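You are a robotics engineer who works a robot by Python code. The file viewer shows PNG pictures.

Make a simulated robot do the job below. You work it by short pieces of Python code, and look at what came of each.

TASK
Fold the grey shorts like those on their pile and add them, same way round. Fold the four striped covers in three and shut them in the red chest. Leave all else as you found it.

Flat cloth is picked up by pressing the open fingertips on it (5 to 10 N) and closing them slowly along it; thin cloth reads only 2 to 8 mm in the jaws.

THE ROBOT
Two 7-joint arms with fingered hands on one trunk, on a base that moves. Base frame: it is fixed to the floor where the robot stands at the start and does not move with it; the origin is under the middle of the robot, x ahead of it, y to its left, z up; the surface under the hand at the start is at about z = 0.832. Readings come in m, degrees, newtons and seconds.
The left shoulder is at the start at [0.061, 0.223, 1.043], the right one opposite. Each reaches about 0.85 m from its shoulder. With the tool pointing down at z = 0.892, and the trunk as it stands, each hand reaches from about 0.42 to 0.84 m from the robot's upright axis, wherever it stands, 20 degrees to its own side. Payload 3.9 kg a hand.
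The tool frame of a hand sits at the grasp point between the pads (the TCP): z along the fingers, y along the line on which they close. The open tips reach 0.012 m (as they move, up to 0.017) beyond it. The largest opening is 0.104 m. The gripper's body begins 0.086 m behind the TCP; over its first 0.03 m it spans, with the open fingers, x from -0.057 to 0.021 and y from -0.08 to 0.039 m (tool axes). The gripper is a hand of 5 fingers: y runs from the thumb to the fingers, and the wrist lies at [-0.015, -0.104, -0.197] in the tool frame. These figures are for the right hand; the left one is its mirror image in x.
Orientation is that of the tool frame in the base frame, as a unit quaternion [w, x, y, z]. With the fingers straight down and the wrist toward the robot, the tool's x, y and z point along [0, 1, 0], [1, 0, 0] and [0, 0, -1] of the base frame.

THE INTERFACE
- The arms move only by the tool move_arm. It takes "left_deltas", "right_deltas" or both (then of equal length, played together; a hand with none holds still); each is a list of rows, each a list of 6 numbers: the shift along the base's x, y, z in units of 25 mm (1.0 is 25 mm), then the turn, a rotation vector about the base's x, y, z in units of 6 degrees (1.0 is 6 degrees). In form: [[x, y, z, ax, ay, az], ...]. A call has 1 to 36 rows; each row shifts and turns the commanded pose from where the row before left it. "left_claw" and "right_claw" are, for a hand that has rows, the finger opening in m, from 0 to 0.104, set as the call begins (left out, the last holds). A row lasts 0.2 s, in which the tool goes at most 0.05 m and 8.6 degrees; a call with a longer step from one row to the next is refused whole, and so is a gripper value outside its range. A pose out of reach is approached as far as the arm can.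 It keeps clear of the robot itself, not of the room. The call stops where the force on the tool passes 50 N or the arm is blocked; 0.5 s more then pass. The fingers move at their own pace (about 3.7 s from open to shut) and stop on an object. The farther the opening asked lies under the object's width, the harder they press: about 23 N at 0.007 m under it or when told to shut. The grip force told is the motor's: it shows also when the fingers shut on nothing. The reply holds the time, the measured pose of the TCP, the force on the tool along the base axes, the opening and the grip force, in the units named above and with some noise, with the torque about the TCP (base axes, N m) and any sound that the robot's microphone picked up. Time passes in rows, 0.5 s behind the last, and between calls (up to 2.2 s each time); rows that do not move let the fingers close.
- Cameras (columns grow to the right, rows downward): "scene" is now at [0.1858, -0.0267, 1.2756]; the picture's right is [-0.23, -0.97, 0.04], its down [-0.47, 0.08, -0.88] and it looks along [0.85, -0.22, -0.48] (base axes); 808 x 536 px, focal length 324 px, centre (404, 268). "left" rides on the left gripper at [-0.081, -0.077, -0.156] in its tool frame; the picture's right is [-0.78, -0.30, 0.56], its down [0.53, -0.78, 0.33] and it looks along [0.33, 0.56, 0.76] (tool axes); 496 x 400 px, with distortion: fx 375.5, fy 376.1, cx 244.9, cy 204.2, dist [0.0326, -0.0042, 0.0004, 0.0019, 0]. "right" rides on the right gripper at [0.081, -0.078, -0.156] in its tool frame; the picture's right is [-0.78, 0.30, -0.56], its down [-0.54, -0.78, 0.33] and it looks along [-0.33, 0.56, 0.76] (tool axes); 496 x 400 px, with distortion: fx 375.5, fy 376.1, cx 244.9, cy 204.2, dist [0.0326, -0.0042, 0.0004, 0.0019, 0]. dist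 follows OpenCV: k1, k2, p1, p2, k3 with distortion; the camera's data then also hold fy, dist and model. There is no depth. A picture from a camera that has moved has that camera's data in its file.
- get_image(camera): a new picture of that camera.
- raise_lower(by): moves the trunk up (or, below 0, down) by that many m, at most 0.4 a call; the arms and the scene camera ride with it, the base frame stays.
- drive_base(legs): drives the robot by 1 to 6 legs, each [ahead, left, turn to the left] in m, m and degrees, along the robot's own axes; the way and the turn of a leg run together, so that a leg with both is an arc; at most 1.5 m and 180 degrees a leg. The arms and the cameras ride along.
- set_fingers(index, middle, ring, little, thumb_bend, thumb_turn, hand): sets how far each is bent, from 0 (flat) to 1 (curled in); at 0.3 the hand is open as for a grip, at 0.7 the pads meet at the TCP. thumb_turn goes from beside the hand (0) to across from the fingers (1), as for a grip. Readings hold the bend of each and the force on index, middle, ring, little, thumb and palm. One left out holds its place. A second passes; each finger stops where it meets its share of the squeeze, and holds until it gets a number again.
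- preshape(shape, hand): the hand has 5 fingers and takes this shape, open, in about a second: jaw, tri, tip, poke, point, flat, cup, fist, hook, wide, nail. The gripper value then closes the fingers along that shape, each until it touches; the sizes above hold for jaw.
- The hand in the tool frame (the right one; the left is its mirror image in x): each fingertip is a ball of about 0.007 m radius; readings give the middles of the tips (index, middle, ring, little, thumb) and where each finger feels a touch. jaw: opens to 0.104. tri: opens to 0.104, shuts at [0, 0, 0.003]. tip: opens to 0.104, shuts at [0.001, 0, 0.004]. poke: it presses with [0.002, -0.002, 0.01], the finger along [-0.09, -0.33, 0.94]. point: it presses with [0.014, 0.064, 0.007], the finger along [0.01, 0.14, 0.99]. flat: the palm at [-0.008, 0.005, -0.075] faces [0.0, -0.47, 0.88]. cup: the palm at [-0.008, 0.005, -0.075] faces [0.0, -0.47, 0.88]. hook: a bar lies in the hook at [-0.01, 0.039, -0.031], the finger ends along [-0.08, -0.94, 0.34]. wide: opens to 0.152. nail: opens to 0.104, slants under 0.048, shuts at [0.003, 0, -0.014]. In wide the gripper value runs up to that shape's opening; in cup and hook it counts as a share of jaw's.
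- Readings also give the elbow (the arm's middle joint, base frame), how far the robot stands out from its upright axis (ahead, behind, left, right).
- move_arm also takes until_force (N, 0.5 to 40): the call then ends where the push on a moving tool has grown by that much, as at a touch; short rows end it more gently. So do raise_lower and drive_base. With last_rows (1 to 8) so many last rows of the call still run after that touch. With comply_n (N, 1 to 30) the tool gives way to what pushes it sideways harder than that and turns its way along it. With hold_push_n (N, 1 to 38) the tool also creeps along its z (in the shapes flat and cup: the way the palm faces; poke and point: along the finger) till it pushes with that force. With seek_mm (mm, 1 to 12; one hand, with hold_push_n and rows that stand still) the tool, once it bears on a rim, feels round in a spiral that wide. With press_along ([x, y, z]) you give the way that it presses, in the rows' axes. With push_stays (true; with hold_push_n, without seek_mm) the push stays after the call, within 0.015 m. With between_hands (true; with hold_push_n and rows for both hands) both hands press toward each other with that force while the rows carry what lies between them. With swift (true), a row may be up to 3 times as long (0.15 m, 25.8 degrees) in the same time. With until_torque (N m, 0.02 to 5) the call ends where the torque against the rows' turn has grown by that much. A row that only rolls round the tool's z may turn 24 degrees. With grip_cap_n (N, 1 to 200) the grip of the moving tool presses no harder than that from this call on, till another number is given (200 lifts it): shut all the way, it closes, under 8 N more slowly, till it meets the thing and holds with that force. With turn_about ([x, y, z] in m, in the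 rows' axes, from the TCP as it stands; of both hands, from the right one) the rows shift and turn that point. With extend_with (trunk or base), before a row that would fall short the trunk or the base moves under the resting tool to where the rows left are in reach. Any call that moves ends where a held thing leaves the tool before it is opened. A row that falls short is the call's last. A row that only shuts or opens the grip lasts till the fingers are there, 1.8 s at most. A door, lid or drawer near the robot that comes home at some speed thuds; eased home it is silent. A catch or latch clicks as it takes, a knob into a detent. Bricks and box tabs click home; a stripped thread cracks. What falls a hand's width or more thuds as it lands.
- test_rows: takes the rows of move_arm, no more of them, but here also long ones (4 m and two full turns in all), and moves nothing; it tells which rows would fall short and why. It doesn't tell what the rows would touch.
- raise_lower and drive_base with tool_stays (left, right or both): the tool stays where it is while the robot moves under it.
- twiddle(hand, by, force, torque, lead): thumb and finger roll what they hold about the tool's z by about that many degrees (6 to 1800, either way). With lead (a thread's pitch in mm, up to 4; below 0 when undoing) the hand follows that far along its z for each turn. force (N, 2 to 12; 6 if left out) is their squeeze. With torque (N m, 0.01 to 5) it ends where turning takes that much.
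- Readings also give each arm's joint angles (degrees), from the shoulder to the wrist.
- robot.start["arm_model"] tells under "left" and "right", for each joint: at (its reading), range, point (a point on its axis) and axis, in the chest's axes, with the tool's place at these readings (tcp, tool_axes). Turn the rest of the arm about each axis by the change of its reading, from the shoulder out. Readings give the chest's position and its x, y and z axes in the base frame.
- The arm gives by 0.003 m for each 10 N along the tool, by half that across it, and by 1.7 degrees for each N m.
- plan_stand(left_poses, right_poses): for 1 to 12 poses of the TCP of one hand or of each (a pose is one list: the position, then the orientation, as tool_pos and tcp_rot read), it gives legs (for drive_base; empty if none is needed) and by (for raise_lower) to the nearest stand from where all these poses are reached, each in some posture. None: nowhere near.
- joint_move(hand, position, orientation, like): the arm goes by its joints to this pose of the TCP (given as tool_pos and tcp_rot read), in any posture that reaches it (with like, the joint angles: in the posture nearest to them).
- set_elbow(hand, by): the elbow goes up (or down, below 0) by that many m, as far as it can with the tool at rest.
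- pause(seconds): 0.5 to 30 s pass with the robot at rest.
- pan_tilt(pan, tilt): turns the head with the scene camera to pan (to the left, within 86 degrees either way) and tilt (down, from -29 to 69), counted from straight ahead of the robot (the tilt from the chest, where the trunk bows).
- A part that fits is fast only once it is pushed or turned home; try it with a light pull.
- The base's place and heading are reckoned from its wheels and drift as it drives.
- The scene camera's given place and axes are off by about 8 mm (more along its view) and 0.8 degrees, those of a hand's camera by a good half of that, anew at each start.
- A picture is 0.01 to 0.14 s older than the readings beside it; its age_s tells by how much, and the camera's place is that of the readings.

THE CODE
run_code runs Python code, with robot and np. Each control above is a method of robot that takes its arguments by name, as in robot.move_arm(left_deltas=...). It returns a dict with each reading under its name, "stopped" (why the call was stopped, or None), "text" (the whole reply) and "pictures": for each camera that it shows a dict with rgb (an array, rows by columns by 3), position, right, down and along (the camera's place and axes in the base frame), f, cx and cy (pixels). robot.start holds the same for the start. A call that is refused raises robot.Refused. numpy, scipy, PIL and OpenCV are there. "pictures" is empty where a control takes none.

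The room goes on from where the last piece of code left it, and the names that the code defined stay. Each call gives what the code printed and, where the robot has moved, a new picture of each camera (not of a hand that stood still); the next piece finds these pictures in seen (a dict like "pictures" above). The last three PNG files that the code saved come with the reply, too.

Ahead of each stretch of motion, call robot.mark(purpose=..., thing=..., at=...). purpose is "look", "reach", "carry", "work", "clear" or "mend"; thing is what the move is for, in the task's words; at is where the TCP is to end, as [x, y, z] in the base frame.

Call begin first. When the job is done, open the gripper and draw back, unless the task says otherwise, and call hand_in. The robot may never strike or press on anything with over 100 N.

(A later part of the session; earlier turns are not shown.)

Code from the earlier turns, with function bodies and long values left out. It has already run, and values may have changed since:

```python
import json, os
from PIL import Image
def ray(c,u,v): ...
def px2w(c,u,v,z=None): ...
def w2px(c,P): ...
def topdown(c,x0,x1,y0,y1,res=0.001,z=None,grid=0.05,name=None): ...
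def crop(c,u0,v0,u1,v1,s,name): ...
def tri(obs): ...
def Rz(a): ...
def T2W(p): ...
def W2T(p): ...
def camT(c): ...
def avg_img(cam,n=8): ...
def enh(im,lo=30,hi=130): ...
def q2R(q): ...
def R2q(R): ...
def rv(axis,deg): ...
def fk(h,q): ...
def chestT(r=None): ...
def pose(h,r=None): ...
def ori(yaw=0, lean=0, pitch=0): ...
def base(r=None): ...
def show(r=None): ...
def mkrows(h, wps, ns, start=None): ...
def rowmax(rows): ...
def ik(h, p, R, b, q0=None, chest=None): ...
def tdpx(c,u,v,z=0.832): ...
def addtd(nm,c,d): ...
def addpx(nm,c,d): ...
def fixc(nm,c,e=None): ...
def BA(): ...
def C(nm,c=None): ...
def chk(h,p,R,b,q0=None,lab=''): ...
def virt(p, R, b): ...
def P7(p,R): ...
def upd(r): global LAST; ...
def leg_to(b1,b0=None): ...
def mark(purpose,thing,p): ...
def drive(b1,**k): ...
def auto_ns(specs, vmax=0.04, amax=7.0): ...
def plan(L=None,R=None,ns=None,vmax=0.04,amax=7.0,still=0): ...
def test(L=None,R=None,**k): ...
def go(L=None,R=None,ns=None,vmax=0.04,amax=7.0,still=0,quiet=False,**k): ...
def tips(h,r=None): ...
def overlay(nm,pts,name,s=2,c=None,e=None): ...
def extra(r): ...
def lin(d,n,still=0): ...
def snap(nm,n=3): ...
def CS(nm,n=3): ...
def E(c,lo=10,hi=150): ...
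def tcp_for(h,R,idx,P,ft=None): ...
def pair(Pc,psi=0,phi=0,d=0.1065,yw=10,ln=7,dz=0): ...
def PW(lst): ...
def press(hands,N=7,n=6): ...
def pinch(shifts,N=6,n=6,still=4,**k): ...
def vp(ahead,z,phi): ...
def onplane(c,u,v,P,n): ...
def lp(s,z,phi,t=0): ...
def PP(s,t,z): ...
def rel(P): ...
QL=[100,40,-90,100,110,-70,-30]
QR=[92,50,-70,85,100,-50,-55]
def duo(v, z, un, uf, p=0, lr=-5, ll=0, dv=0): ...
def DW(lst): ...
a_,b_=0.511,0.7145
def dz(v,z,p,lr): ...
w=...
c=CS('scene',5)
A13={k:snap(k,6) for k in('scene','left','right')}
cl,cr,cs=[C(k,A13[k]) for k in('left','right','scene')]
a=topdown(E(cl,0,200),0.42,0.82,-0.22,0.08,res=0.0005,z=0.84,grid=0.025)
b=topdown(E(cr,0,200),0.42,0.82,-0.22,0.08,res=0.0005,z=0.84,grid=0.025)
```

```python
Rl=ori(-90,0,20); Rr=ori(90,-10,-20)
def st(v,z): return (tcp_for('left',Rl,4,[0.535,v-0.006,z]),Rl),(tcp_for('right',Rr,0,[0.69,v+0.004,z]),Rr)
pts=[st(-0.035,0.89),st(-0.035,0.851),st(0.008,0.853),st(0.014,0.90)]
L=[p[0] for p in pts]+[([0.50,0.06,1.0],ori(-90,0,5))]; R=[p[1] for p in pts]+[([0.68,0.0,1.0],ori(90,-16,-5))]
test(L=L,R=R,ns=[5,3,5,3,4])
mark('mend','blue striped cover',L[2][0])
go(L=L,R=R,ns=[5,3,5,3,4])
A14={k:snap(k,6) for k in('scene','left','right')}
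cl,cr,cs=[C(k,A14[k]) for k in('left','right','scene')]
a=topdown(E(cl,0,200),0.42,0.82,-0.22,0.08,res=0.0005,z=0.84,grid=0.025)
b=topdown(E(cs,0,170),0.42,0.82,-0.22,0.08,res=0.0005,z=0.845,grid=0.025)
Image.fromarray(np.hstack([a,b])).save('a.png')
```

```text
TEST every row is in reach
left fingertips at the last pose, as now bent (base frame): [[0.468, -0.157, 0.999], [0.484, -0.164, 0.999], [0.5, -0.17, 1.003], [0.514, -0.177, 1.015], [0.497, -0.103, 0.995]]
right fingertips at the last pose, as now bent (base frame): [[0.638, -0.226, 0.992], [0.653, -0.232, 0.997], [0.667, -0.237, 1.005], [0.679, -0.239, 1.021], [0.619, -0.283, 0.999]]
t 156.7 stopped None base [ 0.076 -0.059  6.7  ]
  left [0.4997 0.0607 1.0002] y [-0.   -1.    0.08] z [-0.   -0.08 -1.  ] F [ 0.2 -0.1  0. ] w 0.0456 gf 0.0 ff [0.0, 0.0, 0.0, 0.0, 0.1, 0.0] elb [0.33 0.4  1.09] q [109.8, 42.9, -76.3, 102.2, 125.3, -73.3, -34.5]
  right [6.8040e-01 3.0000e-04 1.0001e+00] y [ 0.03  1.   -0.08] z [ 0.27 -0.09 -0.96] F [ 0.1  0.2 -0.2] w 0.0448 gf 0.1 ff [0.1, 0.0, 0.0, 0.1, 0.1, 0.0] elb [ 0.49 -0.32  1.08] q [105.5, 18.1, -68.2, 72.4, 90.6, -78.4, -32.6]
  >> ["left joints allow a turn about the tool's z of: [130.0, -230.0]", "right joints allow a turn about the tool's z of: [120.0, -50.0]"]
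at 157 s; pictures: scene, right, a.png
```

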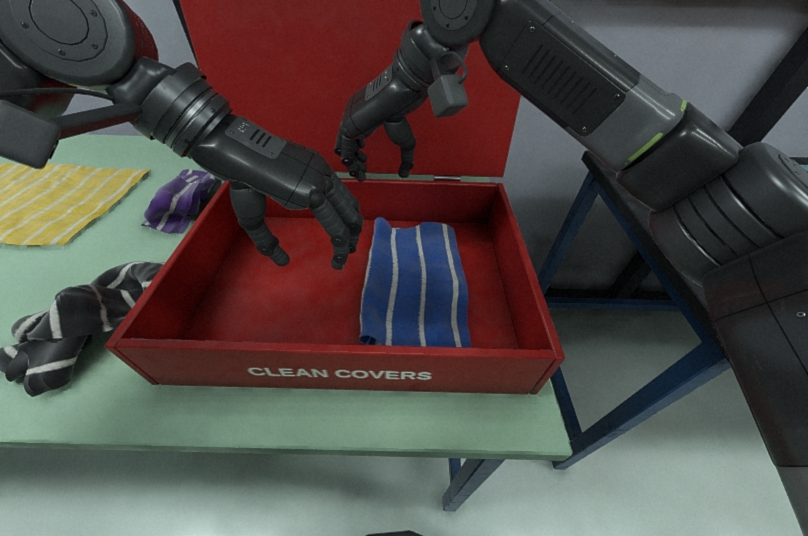

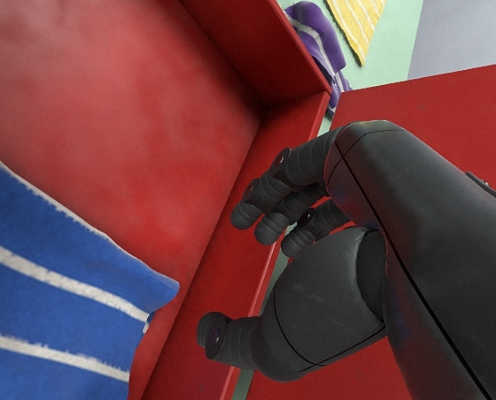

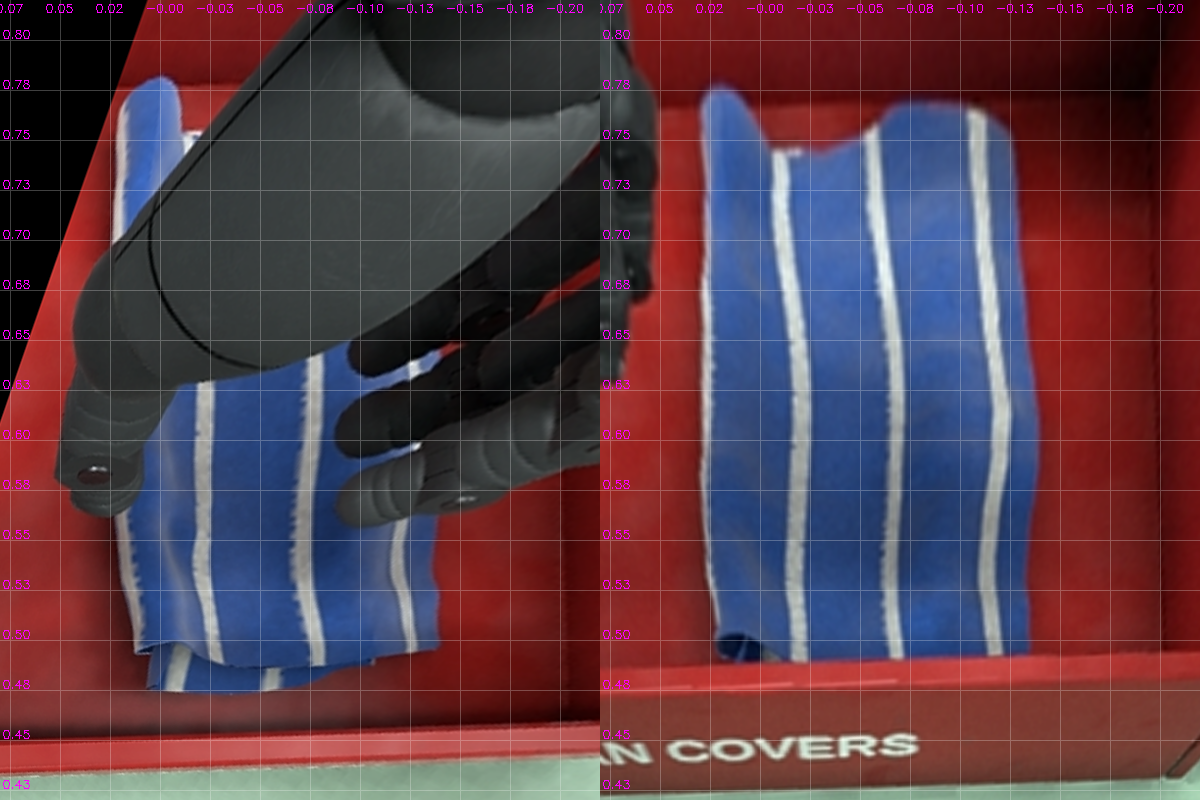

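```python
def drive2(*bs):
    b0=base(); legs=[]
    for b in bs: legs.append(leg_to(b,b0)); b0=np.array(b,float)
    return upd(robot.drive_base(legs=legs))
b=(0.175,0.90,10)
for v,z,p in [(0.875,0.833,0),(0.76,0.99,0),(0.94,0.845,15),(0.81,0.833,0),(0.81,1.0,0)]:
    chk('left',[0.712,v,z],ori(-90,10,p),b,QL,lab='%.2f %.2f'%(v,z)); chk('right',[0.92,v,z],ori(90,-28,-p),b,QR,lab='%.2f %.2f'%(v,z))
mark('reach','yellow striped cover',[0.59,1.04,1.0])
drive2((0.085,0.45,8),b); show()
A15={k:snap(k,5) for k in('scene','left','right')}
topdown(C('scene',A15['scene']),0.3,1.05,0.25,1.15,res=0.0008,z=0.824,grid=0.05,name='a.png')
```

```text
0.88 0.83 left [ 94.   9. -83.  77.  97. -59. -40.] err 0.000 0.0 elb [0.51 1.22 1.01] wr [0.69 0.98 1.03] ext 0.519
0.88 0.83 right [ 89.  28. -71.  57.  93. -54. -68.] err 0.000 0.0 elb [0.59 0.61 0.99] wr [0.84 0.77 1.01] ext 0.573
0.76 0.99 left [112. -12. -79.  53. 108. -68. -37.] err 0.000 0.0 elb [0.52 1.1  1.11] wr [0.69 0.86 1.19] ext 0.582
0.76 0.99 right [103.  37. -66.  53. 101. -73. -75.] err 0.000 0.0 elb [0.57 0.56 1.07] wr [0.84 0.66 1.17] ext 0.582
0.94 0.84 left [ 85.  23. -72.  81. 108. -58. -57.] err 0.000 0.0 elb [0.47 1.29 0.97] wr [0.7  1.09 1.01] ext 0.505
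0.94 0.84 right [ 97.  13. -81.  48.  80. -59. -50.] err 0.000 0.0 elb [0.6  0.69 1.03] wr [0.83 0.89 1.04] ext 0.591
0.81 0.83 left [ 95.  -1. -85.  69.  96. -57. -37.] err 0.000 0.0 elb [0.52 1.16 1.01] wr [0.69 0.91 1.03] ext 0.542
0.81 0.83 right [ 87.  35. -68.  59.  96. -57. -74.] err 0.000 0.0 elb [0.57 0.57 0.99] wr [0.84 0.71 1.01] ext 0.568
0.81 1.00 left [112.  -4. -77.  61. 108. -70. -37.] err 0.000 0.0 elb [0.52 1.15 1.11] wr [0.69 0.91 1.2 ] ext 0.563
0.81 1.00 right [105.  32. -68.  52.  99. -72. -70.] err 0.000 0.0 elb [0.58 0.59 1.07] wr [0.84 0.71 1.18] ext 0.583
t 162.5 stopped None base [ 0.185  0.886 10.4  ]
  left [0.597  1.0341 1.    ] y [ 0.06 -0.99  0.08] z [ 0.   -0.08 -1.  ] F [ 0.2 -0.2  0. ] w 0.0456 gf 0.1 ff [0.0, 0.0, 0.0, 0.0, 0.1, 0.0] elb [0.41 1.37 1.09] q [109.8, 42.9, -76.3, 102.2, 125.3, -73.4, -34.5]
  right [0.7811 0.9848 0.9995] y [-0.03  1.   -0.08] z [ 0.28 -0.07 -0.96] F [0.  0.4 0.1] w 0.0448 gf 0.1 ff [0.0, 0.0, 0.1, 0.0, 0.0, 0.0] elb [0.61 0.65 1.08] q [105.5, 18.0, -68.3, 72.4, 90.5, -78.5, -32.6]
at 162 s; pictures: scene, right, left, a.png
```

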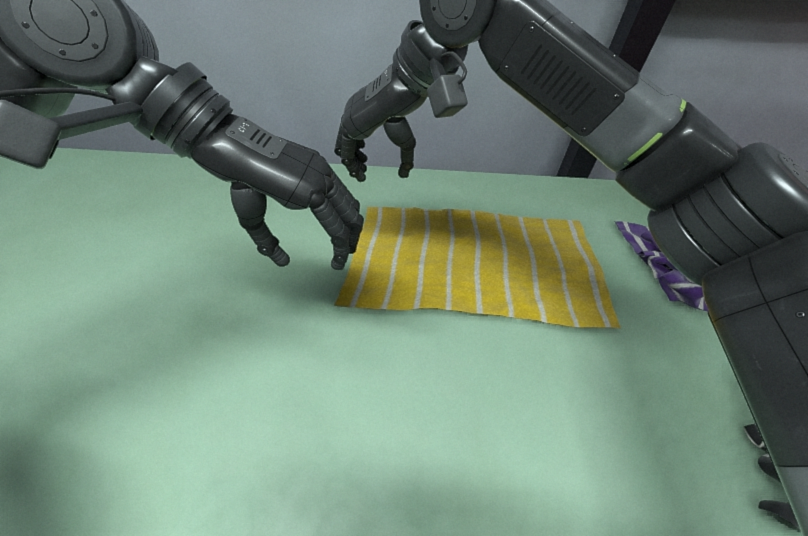

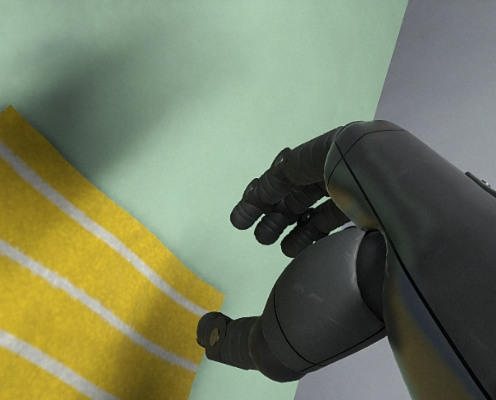

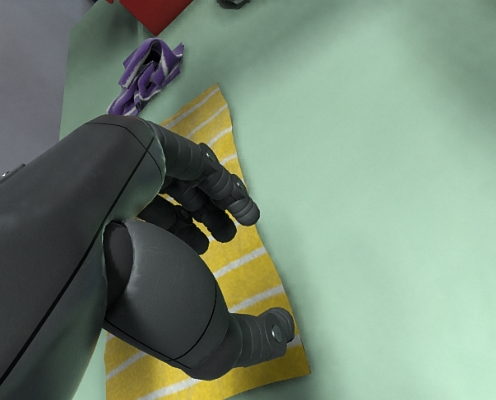

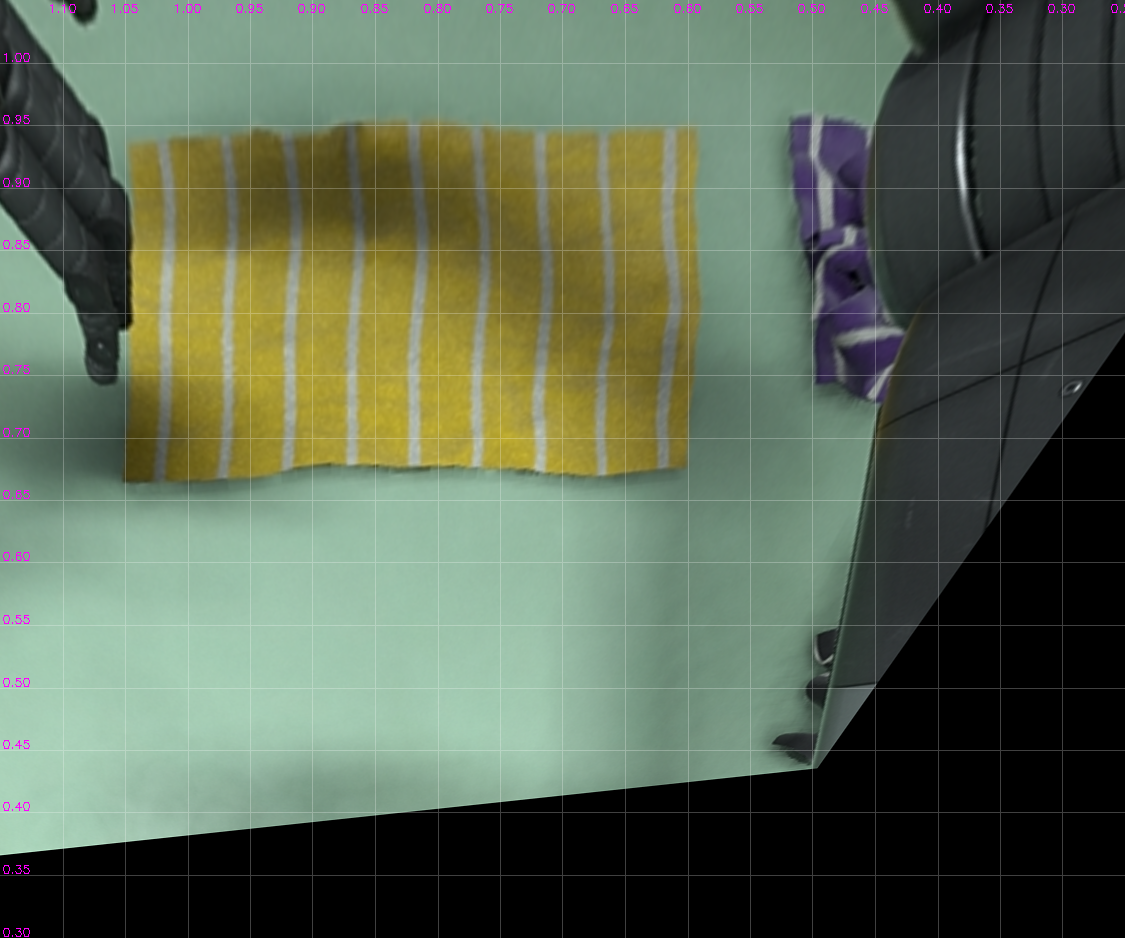

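```python
def duo(v,z,un,uf,p=0,lr=-5,ll=0,dv=0,po=0):
    return ([un,v+dv,z],ori(-90,ll,p)),([uf,v-dv,z],ori(90,lr,-p+po))
un,uf=0.704,0.921; v1=0.881
def dy(v,z,p=0,e=0.0): return dict(v=v,z=z,un=un+e,uf=uf-e,p=p,lr=-27,ll=8,po=3)
w=DW([dy(v1+0.01,0.88),dy(v1,0.839)])
w2=DW([dy(v1-0.015,0.872,0,.001),dy(0.775,1.0,0,.001)])
w3=DW([dy(0.77,0.985,2,.001),dy(0.80,0.945,5,.001),dy(0.885,0.873,12,.001),dy(0.955,0.843,18,.001)])
test(L=w['L']+w2['L']+w3['L'],R=w['R']+w2['R']+w3['R'])
mark('reach','yellow striped cover',[un,v1,0.833])
go(**w,ns=[6,3],left_claw=0.045,right_claw=0.045,quiet=True)
press(['left','right'],7,5)
mark('work','yellow striped cover',[un,v1,0.833])
pinch({'left':[0,0,0],'right':[0,0,0]},N=7,n=6,still=3)
go(**w2,ns=[3,6],still=1)
```

```text
TEST every row is in reach
left fingertips at the last pose, as now bent (base frame): [[0.993, 0.596, 0.848], [1.009, 0.589, 0.85], [1.025, 0.584, 0.857], [1.038, 0.581, 0.871], [1.023, 0.647, 0.831]]
right fingertips at the last pose, as now bent (base frame): [[1.221, 0.567, 0.83], [1.235, 0.561, 0.838], [1.247, 0.557, 0.849], [1.257, 0.558, 0.866], [1.196, 0.513, 0.848]]
  >> ["left joints allow a turn about the tool's z of: [80.0, -190.0]", "right joints allow a turn about the tool's z of: [70.0, -40.0]"]
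t 167.3 stopped None base [ 0.185  0.886 10.3  ]
  left [0.7038 0.8795 0.8325] y [ 0.   -1.    0.01] z [ 0.14 -0.01 -0.99] F [ 0.2 -0.   7.3] w 0.0456 gf 0.0 ff [0.8, 0.0, 0.0, 0.1, 0.1, 0.1] elb [0.51 1.23 1.03] q [97.4, 13.4, -88.5, 81.1, 103.7, -55.6, -40.1]
  right [0.9203 0.8807 0.8333] y [-0.02  1.    0.05] z [ 0.46  0.06 -0.89] F [-0.7  0.2  6.2] w 0.0456 gf 0.0 ff [4.6, 0.0, 0.0, 0.0, 1.2, 0.0] elb [0.59 0.6  0.98] q [85.1, 26.6, -64.2, 58.0, 90.2, -55.8, -68.6]
  >> ['left_mean force: [0.18, -0.37, 3.44]', 'left_touch: [[-0.0084, 0.0298, 0.0122], -, -, -, -]', 'right_mean force: [-0.29, 0.39, 3.49]', 'right_touch: [[0.009, 0.0313, 0.0115], -, -, -, [0.0026, -0.0337, 0.0115]]']
t 174.0 stopped None base [ 0.185  0.886 10.3  ]
  left [0.7034 0.8802 0.8331] y [-0. -1.  0.] z [ 0.14 -0.   -0.99] F [-0.1 -0.2  7. ] w 0.0 gf 22.7 ff [0.0, 0.0, 0.0, 0.0, 0.0, 0.1] elb [0.51 1.23 1.03] q [97.6, 13.4, -88.5, 81.3, 103.6, -55.8, -39.9]
  right [0.9201 0.8822 0.8353] y [-0.02  1.    0.06] z [ 0.46  0.06 -0.89] F [-0.2  1.4  6.2] w 0.0 gf 23.0 ff [0.0, 0.0, 0.0, 0.1, 0.0, 0.0] elb [0.59 0.6  0.98] q [85.2, 26.6, -64.0, 58.0, 90.2, -55.8, -68.5]
  >> ['left_mean force: [-0.25, -0.06, 6.94]', 'right_mean force: [0.43, 1.25, 6.22]']
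t 176.8 stopped None base [ 0.185  0.886 10.3  ]
  left [0.7063 0.7743 0.9959] y [-0. -1. -0.] z [ 0.14  0.   -0.99] F [-0.1 -0.7  0. ] w 0.0 gf 3.0 ff [0.0, 0.1, 0.0, 0.1, 0.0, 0.1] elb [0.52 1.12 1.13] q [115.5, -5.4, -83.9, 61.4, 115.1, -65.9, -35.8]
  right [0.9207 0.7727 0.9956] y [-0.02  1.    0.04] z [ 0.45  0.05 -0.89] F [0.1 0.4 0.1] w 0.0 gf 2.9 ff [0.0, 0.1, 0.1, 0.1, 0.0, 0.1] elb [0.59 0.56 1.06] q [100.0, 34.7, -58.7, 54.4, 96.8, -75.8, -71.9]
  >> ["left joints allow a turn about the tool's z of: [30.0, -90.0]", "right joints allow a turn about the tool's z of: [70.0, -30.0]"]
at 177 s; pictures: scene, right, left
```

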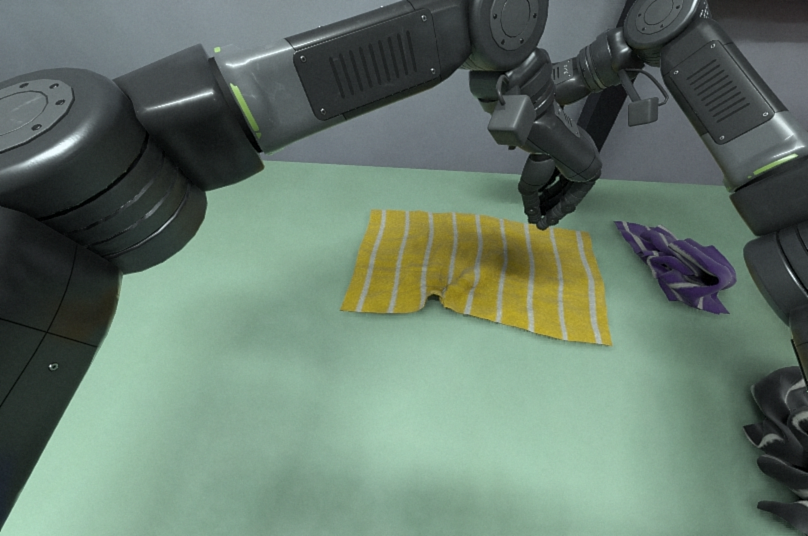

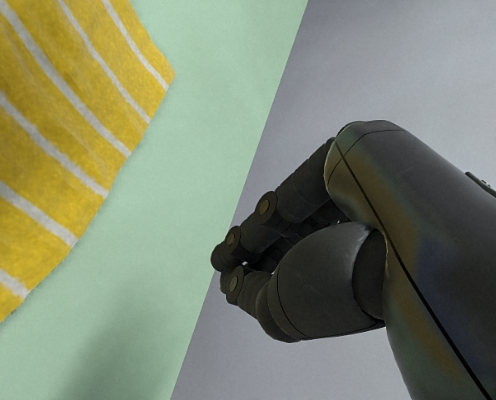

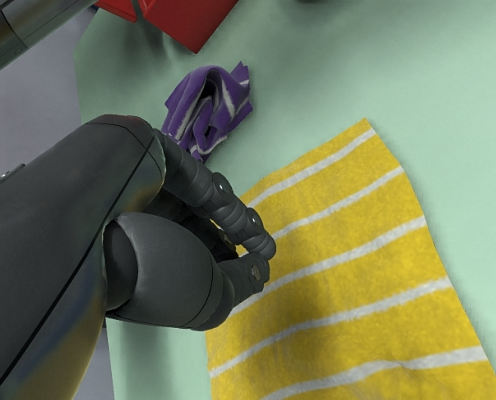

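```python
fs=sorted(os.listdir('pics'),key=lambda f:os.path.getmtime('pics/'+f)); print(fs[-24:])
A16={k:snap(k,5) for k in('scene','left','right')}
print('far-left corner, right cam before',px2w(C('right',A15['right']),224,295,0.824),'now',px2w(C('right',A16['right']),175,77,0.824))
topdown(C('scene',A16['scene']),0.55,1.05,0.5,1.15,res=0.0006,z=0.824,grid=0.05,name='a.png')
```

```text
['092_right.json', '156_scene.json', '026_left.png', '185_scene.png', '001_scene.json', '259_left.png', '119_left.json', '291_right.json', '305_right.png', '268_left.png', '252_left.png', '000_right.json', '194_right.png', '382_right.json', '134_left.json', '257_scene.json', '374_right.png', '031_right.json', '082_scene.json', '201_right.json', '019_scene.png', '012_scene.json', '045_right.png', '363_scene.json']
far-left corner, right cam before [0.93056584 1.04426328 0.824     ] now [0.9258281  1.03299793 0.824     ]
at 177 s; pictures: a.png
```

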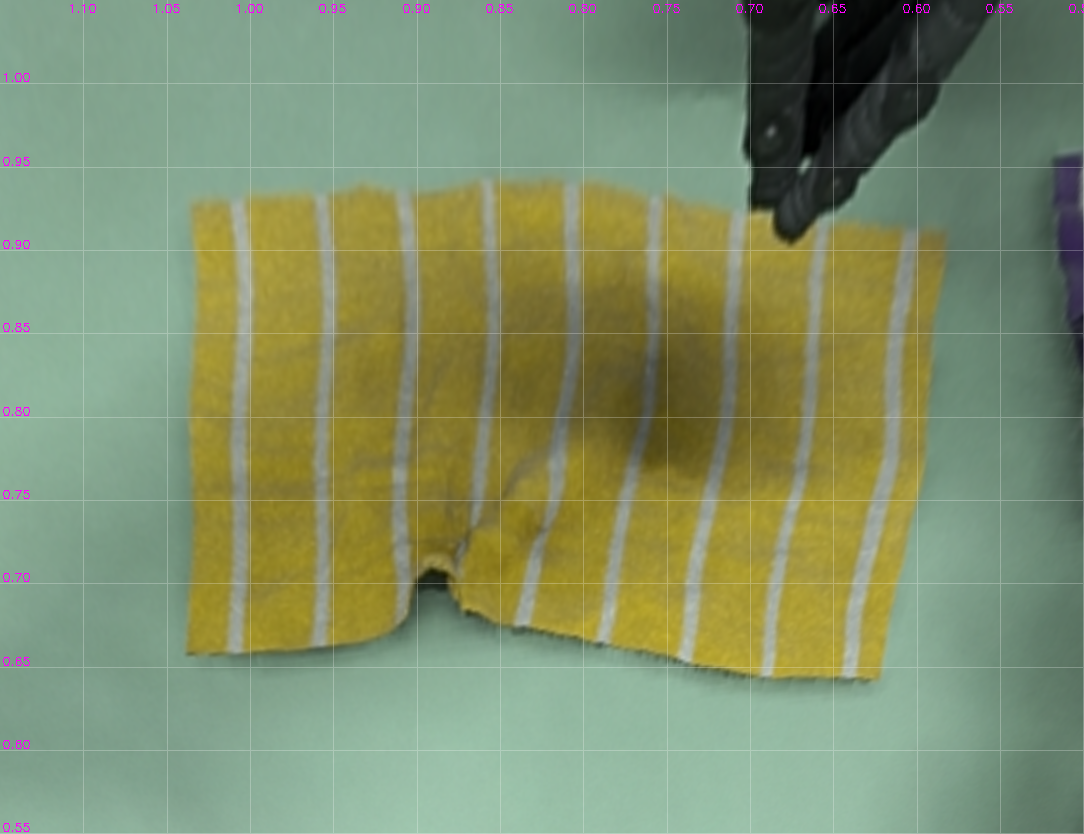

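```python
fs=sorted(f for f in os.listdir('pics') if f.endswith('.png')); 
import re
last=[f for f in fs if int(f.split('_')[0])>=int(fs[-1].split('_')[0])-40]
for f in last:
    j=json.load(open('pics/'+f[:-4]+'.json')); print(f,np.round(W2T(j['position']),3) if 'position' in j else j.keys())
```

```text
357_right.png [ 0.558 -0.062  1.133]
358_right.png [ 0.558 -0.062  1.133]
359_left.png [0.42  0.151 1.149]
359_right.png [ 0.558 -0.062  1.133]
359_scene.png [ 0.254 -0.046  1.248]
361_scene.png [0.358 0.914 1.248]
362_scene.png [0.358 0.914 1.248]
363_scene.png [0.358 0.914 1.248]
364_scene.png [0.358 0.914 1.248]
365_scene.png [0.358 0.914 1.248]
366_left.png [0.512 1.12  1.149]
367_left.png [0.512 1.12  1.149]
368_left.png [0.512 1.12  1.149]
369_left.png [0.512 1.12  1.149]
370_left.png [0.512 1.12  1.149]
371_right.png [0.662 0.915 1.133]
372_right.png [0.662 0.915 1.133]
373_right.png [0.662 0.915 1.133]
374_right.png [0.662 0.915 1.133]
375_right.png [0.662 0.915 1.133]
376_left.png [0.512 1.12  1.149]
376_right.png [0.662 0.915 1.133]
376_scene.png [0.358 0.914 1.248]
382_left.png [0.605 0.851 1.139]
382_right.png [0.78  0.688 1.094]
382_scene.png [0.359 0.91  1.248]
383_scene.png [0.359 0.91  1.248]
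384_scene.png [0.359 0.91  1.248]
385_scene.png [0.359 0.91  1.248]
386_scene.png [0.359 0.91  1.248]
387_scene.png [0.359 0.91  1.248]
388_left.png [0.605 0.851 1.139]
389_left.png [0.605 0.851 1.139]
390_left.png [0.605 0.851 1.139]
391_left.png [0.605 0.851 1.139]
392_left.png [0.605 0.851 1.139]
393_right.png [0.78  0.688 1.094]
394_right.png [0.78  0.688 1.094]
395_right.png [0.78  0.688 1.094]
396_right.png [0.78  0.688 1.094]
397_right.png [0.78  0.688 1.094]
at 177 s; pictures: none, as the robot has not moved
```

```python
Rl=ori(-5,-4); Rr=ori(0,4)
L=[([0.70,0.93,0.94],ori(-45,0)),([0.70,0.99,0.875],Rl),([0.70,0.99,0.838],Rl)]
R=[([0.80,0.66,0.96],ori(45,-10)),([0.686,0.664,0.875],Rr),([0.686,0.664,0.838],Rr)]
L2=[([0.635,0.993,0.833],Rl)]; R2=[([0.632,0.636,0.833],ori(8,4))]
test(L=L+L2,R=R+R2)
mark('mend','yellow striped cover',L[-1][0])
go(L=L,R=R,left_claw=0.035,right_claw=0.035,quiet=True)
press(['left','right'],5,5)
pl,_=pose('left'); pr,_=pose('right')
L2=[([0.635,0.993,pl[2]],Rl)]; R2=[([0.632,0.636,pr[2]],ori(8,4))]
go(L=L2,R=R2,ns=[7],hold_push_n=5,press_along=[0,0,-1])
```

```text
TEST every row is in reach
left fingertips at the last pose, as now bent (base frame): [[0.963, 0.674, 0.828], [0.966, 0.694, 0.829], [0.976, 0.707, 0.831], [0.984, 0.72, 0.841], [0.958, 0.684, 0.832]]
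right fingertips at the last pose, as now bent (base frame): [[0.828, 0.36, 0.83], [0.823, 0.343, 0.828], [0.821, 0.325, 0.83], [0.819, 0.31, 0.842], [0.819, 0.354, 0.831]]
  >> ["left joints allow a turn about the tool's z of: [200.0, -130.0]", "right joints allow a turn about the tool's z of: [110.0, -220.0]"]
t 181.7 stopped None base [ 0.185  0.886 10.3  ]
  left [0.6991 0.9903 0.8328] y [ 1.   -0.09  0.  ] z [-0.01 -0.07 -1.  ] F [ 0.1 -0.4  6.6] w 0.0342 gf 0.1 ff [0.0, 0.0, 0.0, 0.1, 0.0, 0.1] elb [0.47 1.29 1.13] q [118.6, 24.2, -114.7, 107.9, 62.6, -54.0, 83.5]
  right [0.6863 0.6639 0.8325] y [ 1.  0. -0.] z [-0.    0.07 -1.  ] F [ 0.6 -0.1  6.6] w 0.0352 gf 0.0 ff [0.0, 0.1, 0.0, 0.0, 0.0, 0.1] elb [0.42 0.38 1.02] q [79.0, 78.3, -70.0, 130.0, 54.6, -71.6, 66.8]
  >> ['left_mean force: [-0.08, -0.28, 2.56]', 'right_mean force: [0.44, -0.19, 2.46]']
t 183.7 stopped None base [ 0.185  0.886 10.3  ]
  left [0.6355 0.9923 0.8333] y [ 1.   -0.09  0.01] z [ 0.   -0.07 -1.  ] F [ 1.2 -0.4  5.4] w 0.0344 gf 0.1 ff [0.1, 0.0, 0.0, 0.0, 0.1, 0.1] elb [0.46 1.31 1.13] q [119.4, 28.6, -113.7, 122.3, 56.5, -60.7, 93.0]
  right [0.6316 0.6369 0.833 ] y [ 0.99  0.13 -0.  ] z [-0.01  0.07 -1.  ] F [1.3 0.7 4.7] w 0.035 gf 0.2 ff [0.1, 0.0, 0.0, 0.1, 0.0, 0.1] elb [0.35 0.36 1.05] q [76.4, 92.4, -69.9, 138.1, 59.7, -61.1, 57.7]
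  >> ["left joints allow a turn about the tool's z of: [40.0, -110.0]", "right joints allow a turn about the tool's z of: [110.0, -220.0]"]
at 184 s; pictures: scene, right, left
```

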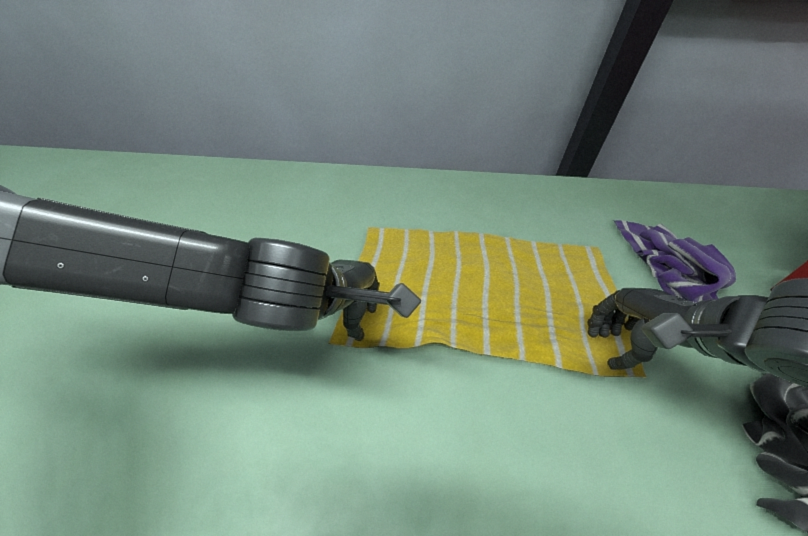

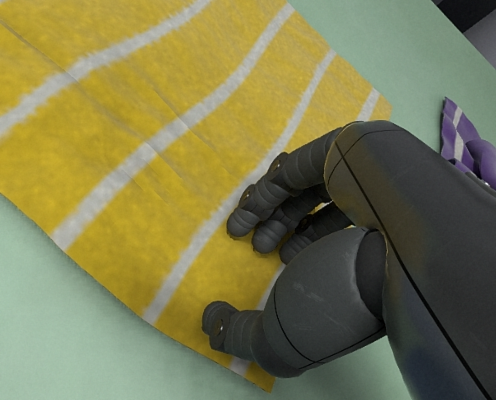

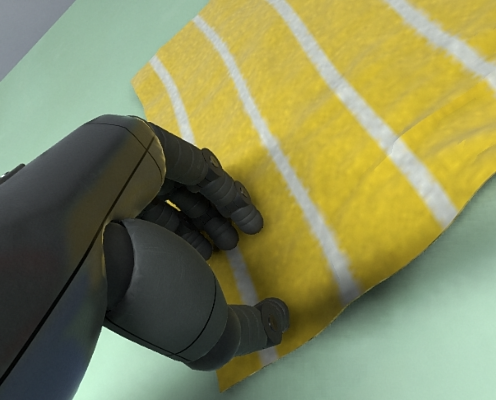

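```python
b=base()
mark('mend','yellow striped cover',[0.45,0.992,0.833])
drive((0.0,b[1],b[2])); show()
A17={k:snap(k,4) for k in('scene','left','right')}
topdown(C('scene',A17['scene']),0.3,0.8,0.5,1.15,res=0.0006,z=0.824,grid=0.05,name='a.png')
```

```text
t 185.9 stopped None base [-3.00e-03  8.87e-01  1.02e+01]
  left [0.448  0.9926 0.8326] y [ 1.   -0.09  0.  ] z [-0.   -0.07 -1.  ] F [-0.5 -0.5  4.7] w 0.0348 gf 0.0 ff [0.1, 0.0, 0.1, 0.0, 0.0, 0.0] elb [0.27 1.31 1.13] q [119.3, 28.6, -113.7, 122.2, 57.0, -60.6, 92.8]
  right [0.445  0.6367 0.8332] y [ 0.99  0.13 -0.01] z [-0.01  0.07 -1.  ] F [-0.7  0.2  5.3] w 0.0318 gf 0.2 ff [0.0, 0.0, 0.0, 0.1, 0.1, 0.0] elb [0.16 0.36 1.05] q [76.4, 92.4, -69.9, 138.0, 60.0, -61.3, 57.6]
at 186 s; pictures: scene, right, left, a.png
```

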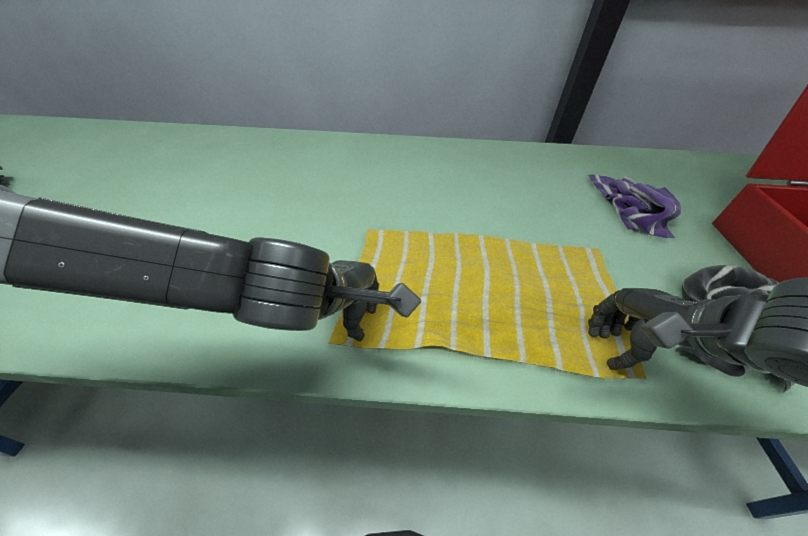

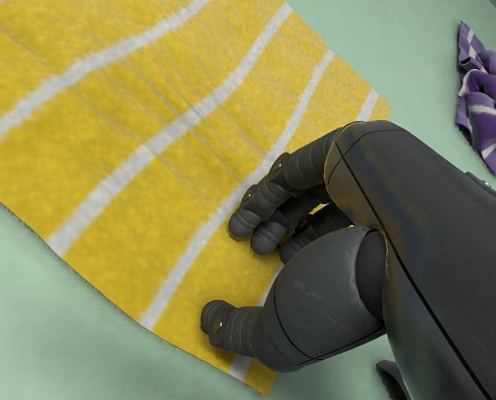

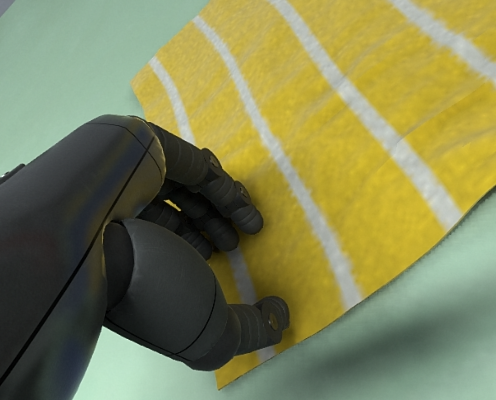

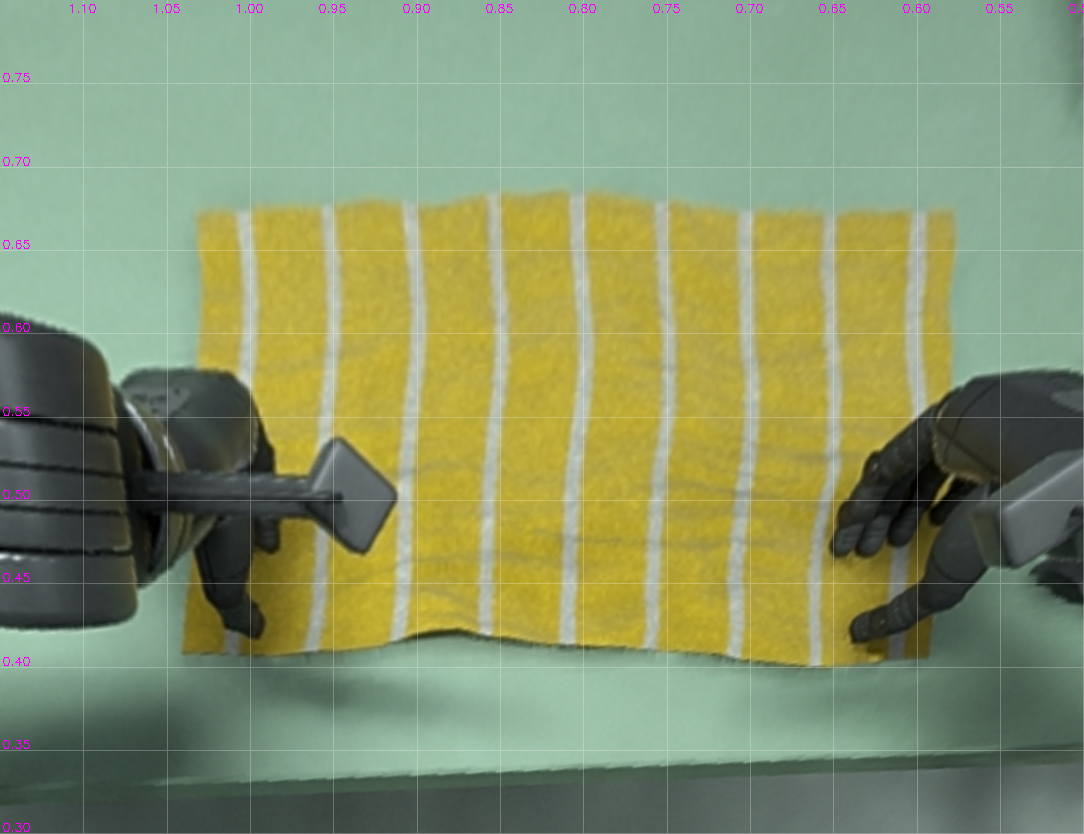

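```python
un,uf=0.443,0.646; v1=0.8685
def dy(v,z,p=0,e=0.0,lr=0): return dict(v=v,z=z,un=un+e,uf=uf-e,p=p,lr=lr,ll=-1,dv=0.003)
w=DW([dy(v1,0.878),dy(v1,0.838)])
L=[([0.448,0.985,0.875],ori(-12,-4))]+w['L']; R=[([0.46,0.645,0.875],ori(15,4))]+w['R']
w2=DW([dy(v1-0.015,0.872,0,.001),dy(0.77,1.0,0,.001,-3)])
w3=DW([dy(0.765,0.985,2,.001,-4),dy(0.795,0.945,5,.001,-6),dy(0.88,0.873,12,.001,-10),dy(0.95,0.843,18,.001,-12)])
test(L=L+w2['L']+w3['L'],R=R+w2['R']+w3['R'],amax=8.3)
mark('reach','yellow striped cover',[un,v1,0.833])
go(L=L,R=R,ns=[2,11,3],left_claw=0.06,right_claw=0.06,quiet=True)
press(['left','right'],9,5)
mark('work','yellow striped cover',[un,v1,0.833])
pinch({'left':[0,0,0],'right':[0,0,0]},N=9,n=6,still=3)
print(np.round(tips('left'),4)); print(np.round(tips('right'),4))
```

```text
TEST every row is in reach
left fingertips at the last pose, as now bent (base frame): [[0.755, 0.697, 0.846], [0.77, 0.691, 0.846], [0.785, 0.685, 0.85], [0.801, 0.681, 0.861], [0.778, 0.739, 0.832]]
right fingertips at the last pose, as now bent (base frame): [[0.96, 0.659, 0.83], [0.973, 0.651, 0.834], [0.989, 0.648, 0.841], [1.003, 0.649, 0.855], [0.943, 0.614, 0.847]]
  >> ["left joints allow a turn about the tool's z of: [120.0, -180.0]", "right joints allow a turn about the tool's z of: [190.0, -30.0]"]
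t 191.2 stopped None base [-3.00e-03  8.87e-01  1.02e+01]
  left [0.4441 0.8712 0.8319] y [-0. -1.  0.] z [-0.02 -0.   -1.  ] F [0.1 0.2 9.8] w 0.06 gf 0.0 ff [0.0, 0.0, 0.1, 0.1, 0.0, 0.1] elb [0.32 1.24 1.06] q [102.5, 15.8, -95.6, 91.9, 111.5, -52.2, -31.4]
  right [0.6468 0.8669 0.8318] y [-0.  1.  0.] z [ 0.  0. -1.] F [ 0.  -0.1 10.2] w 0.0596 gf 0.0 ff [0.1, 0.1, 0.0, 0.0, 0.0, 0.1] elb [0.41 0.6  0.98] q [86.9, 26.9, -63.8, 57.7, 98.7, -77.7, -54.5]
  >> ['left_mean force: [0.18, -0.11, 6.54]', 'right_mean force: [0.29, -0.1, 5.75]']
t 196.1 stopped None base [-3.00e-03  8.87e-01  1.02e+01]
  left [0.4442 0.8719 0.8322] y [-0. -1.  0.] z [-0.02 -0.   -1.  ] F [0.8 0.1 7.1] w 0.0 gf 23.2 ff [0.0, 0.0, 0.0, 0.1, 0.1, 0.1] elb [0.32 1.24 1.06] q [102.5, 15.8, -95.5, 91.9, 111.4, -52.5, -31.3]
  right [0.6472 0.867  0.8322] y [-0.  1.  0.] z [ 0.  0. -1.] F [-0.3  0.2  8.5] w 0.0 gf 22.9 ff [0.0, 0.1, 0.1, 0.0, 0.0, 0.0] elb [0.41 0.6  0.98] q [87.1, 26.8, -63.8, 57.5, 98.7, -78.0, -54.4]
  >> ['left_mean force: [1.31, 1.0, 8.93]', 'right_mean force: [-0.16, -0.39, 8.48]']
[[0.4378 0.8671 0.8281]
 [0.4546 0.8677 0.8282]
 [0.4712 0.8719 0.8309]
 [0.4873 0.87   0.8441]
 [0.4448 0.8794 0.8292]]
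[[0.6394 0.869  0.8279]
 [0.6586 0.8675 0.8279]
 [0.6752 0.8667 0.832 ]
 [0.6903 0.8696 0.8445]
 [0.6461 0.8585 0.829 ]]
at 196 s; pictures: scene, right, left
```

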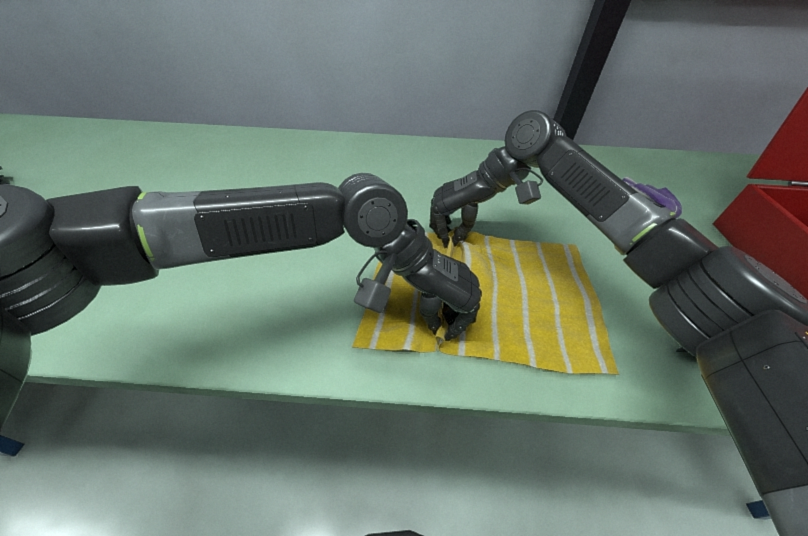

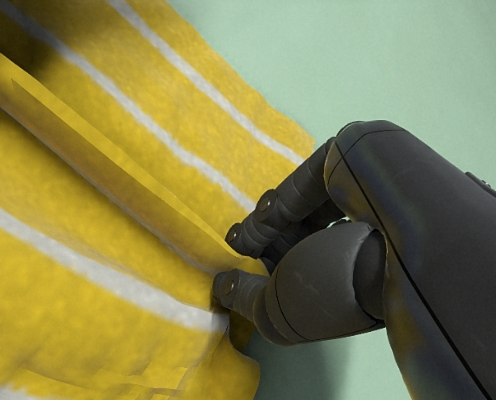

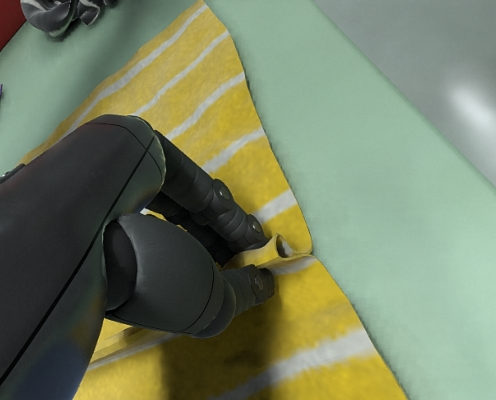

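```python
mark('work','yellow striped cover',[un,0.77,1.0])
go(**w2,ns=[3,6],still=1)
```

```text
t 198.8 stopped None base [-3.00e-03  8.87e-01  1.02e+01]
  left [0.4435 0.7726 0.9956] y [-0. -1. -0.] z [-0.02  0.   -1.  ] F [ 0.2 -0.2 -0.3] w 0.0 gf 22.8 ff [0.1, 0.0, 0.0, 0.0, 0.0, 0.1] elb [0.33 1.15 1.14] q [117.3, -1.1, -85.0, 74.7, 121.1, -65.2, -24.3]
  right [0.6447 0.7657 0.9943] y [0. 1. 0.] z [ 0.04  0.   -1.  ] F [-0.6  0.3  0. ] w 0.0 gf 23.2 ff [0.0, 0.0, 0.0, 0.1, 0.0, 0.1] elb [0.4  0.55 1.06] q [101.4, 35.7, -58.6, 57.5, 103.1, -94.8, -53.8]
  >> ["left joints allow a turn about the tool's z of: [50.0, -90.0]", "right joints allow a turn about the tool's z of: [200.0, -30.0]"]
at 199 s; pictures: scene, right, left
```

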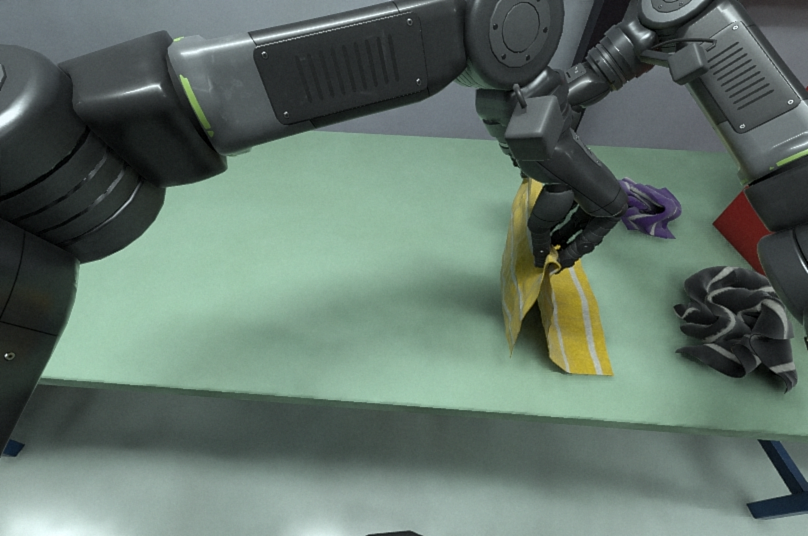

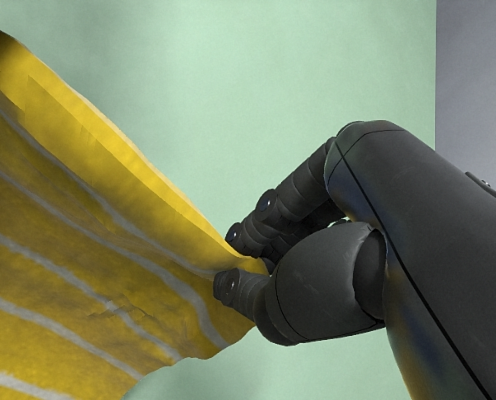

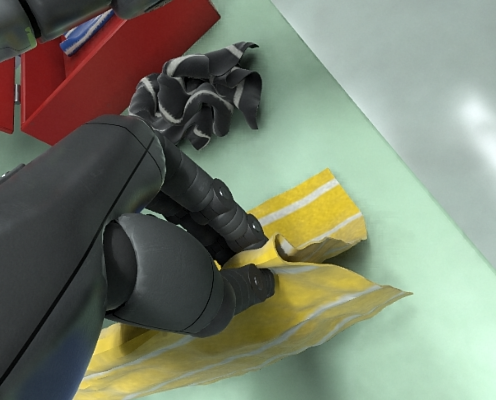

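```python
w3=DW([dy(0.762,0.978,2,.001,-4),dy(0.795,0.94,5,.001,-6),dy(0.875,0.873,12,.001,-10),dy(0.945,0.843,18,.001,-12)])
mark('work','yellow striped cover',[un,0.945,0.843])
go(**w3,ns=[2,3,5,5],quiet=True)
mark('clear','yellow striped cover',[un,0.93,0.905])
go(**DW([dy(0.951,0.846,18,.001,-12),dy(0.957,0.86,18,.001,-12),dy(0.925,0.91,8,.001,-8)]),ns=[4,2,3],left_claw=0.06,right_claw=0.06)
A18={k:snap(k,4) for k in('scene','left','right')}
topdown(C('scene',A18['scene']),0.33,0.75,0.55,1.05,res=0.0005,z=0.826,grid=0.05,name='a.png')
```

```text
>> ["left joints allow a turn about the tool's z of: [140.0, -30.0]", "right joints allow a turn about the tool's z of: [100.0, -30.0]"]
t 205.9 stopped None base [-3.00e-03  8.87e-01  1.02e+01]
  left [0.4436 0.9278 0.9096] y [ 0.   -0.99  0.14] z [-0.02 -0.14 -0.99] F [-0.  -0.2  0. ] w 0.0584 gf 0.1 ff [0.0, 0.0, 0.0, 0.0, 0.1, 0.1] elb [0.28 1.3  1.06] q [102.8, 28.2, -85.1, 96.6, 119.6, -58.6, -37.4]
  right [0.6452 0.922  0.9101] y [ 0.02  0.99 -0.14] z [ 0.13 -0.14 -0.98] F [0.1 0.3 0.2] w 0.0602 gf 0.1 ff [0.0, 0.0, 0.1, 0.0, 0.1, 0.1] elb [0.42 0.64 1.03] q [96.7, 19.7, -66.2, 60.9, 89.2, -80.9, -42.3]
  >> ["left joints allow a turn about the tool's z of: [140.0, -220.0]", "right joints allow a turn about the tool's z of: [170.0, -30.0]"]
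at 206 s; pictures: scene, right, left, a.png
```

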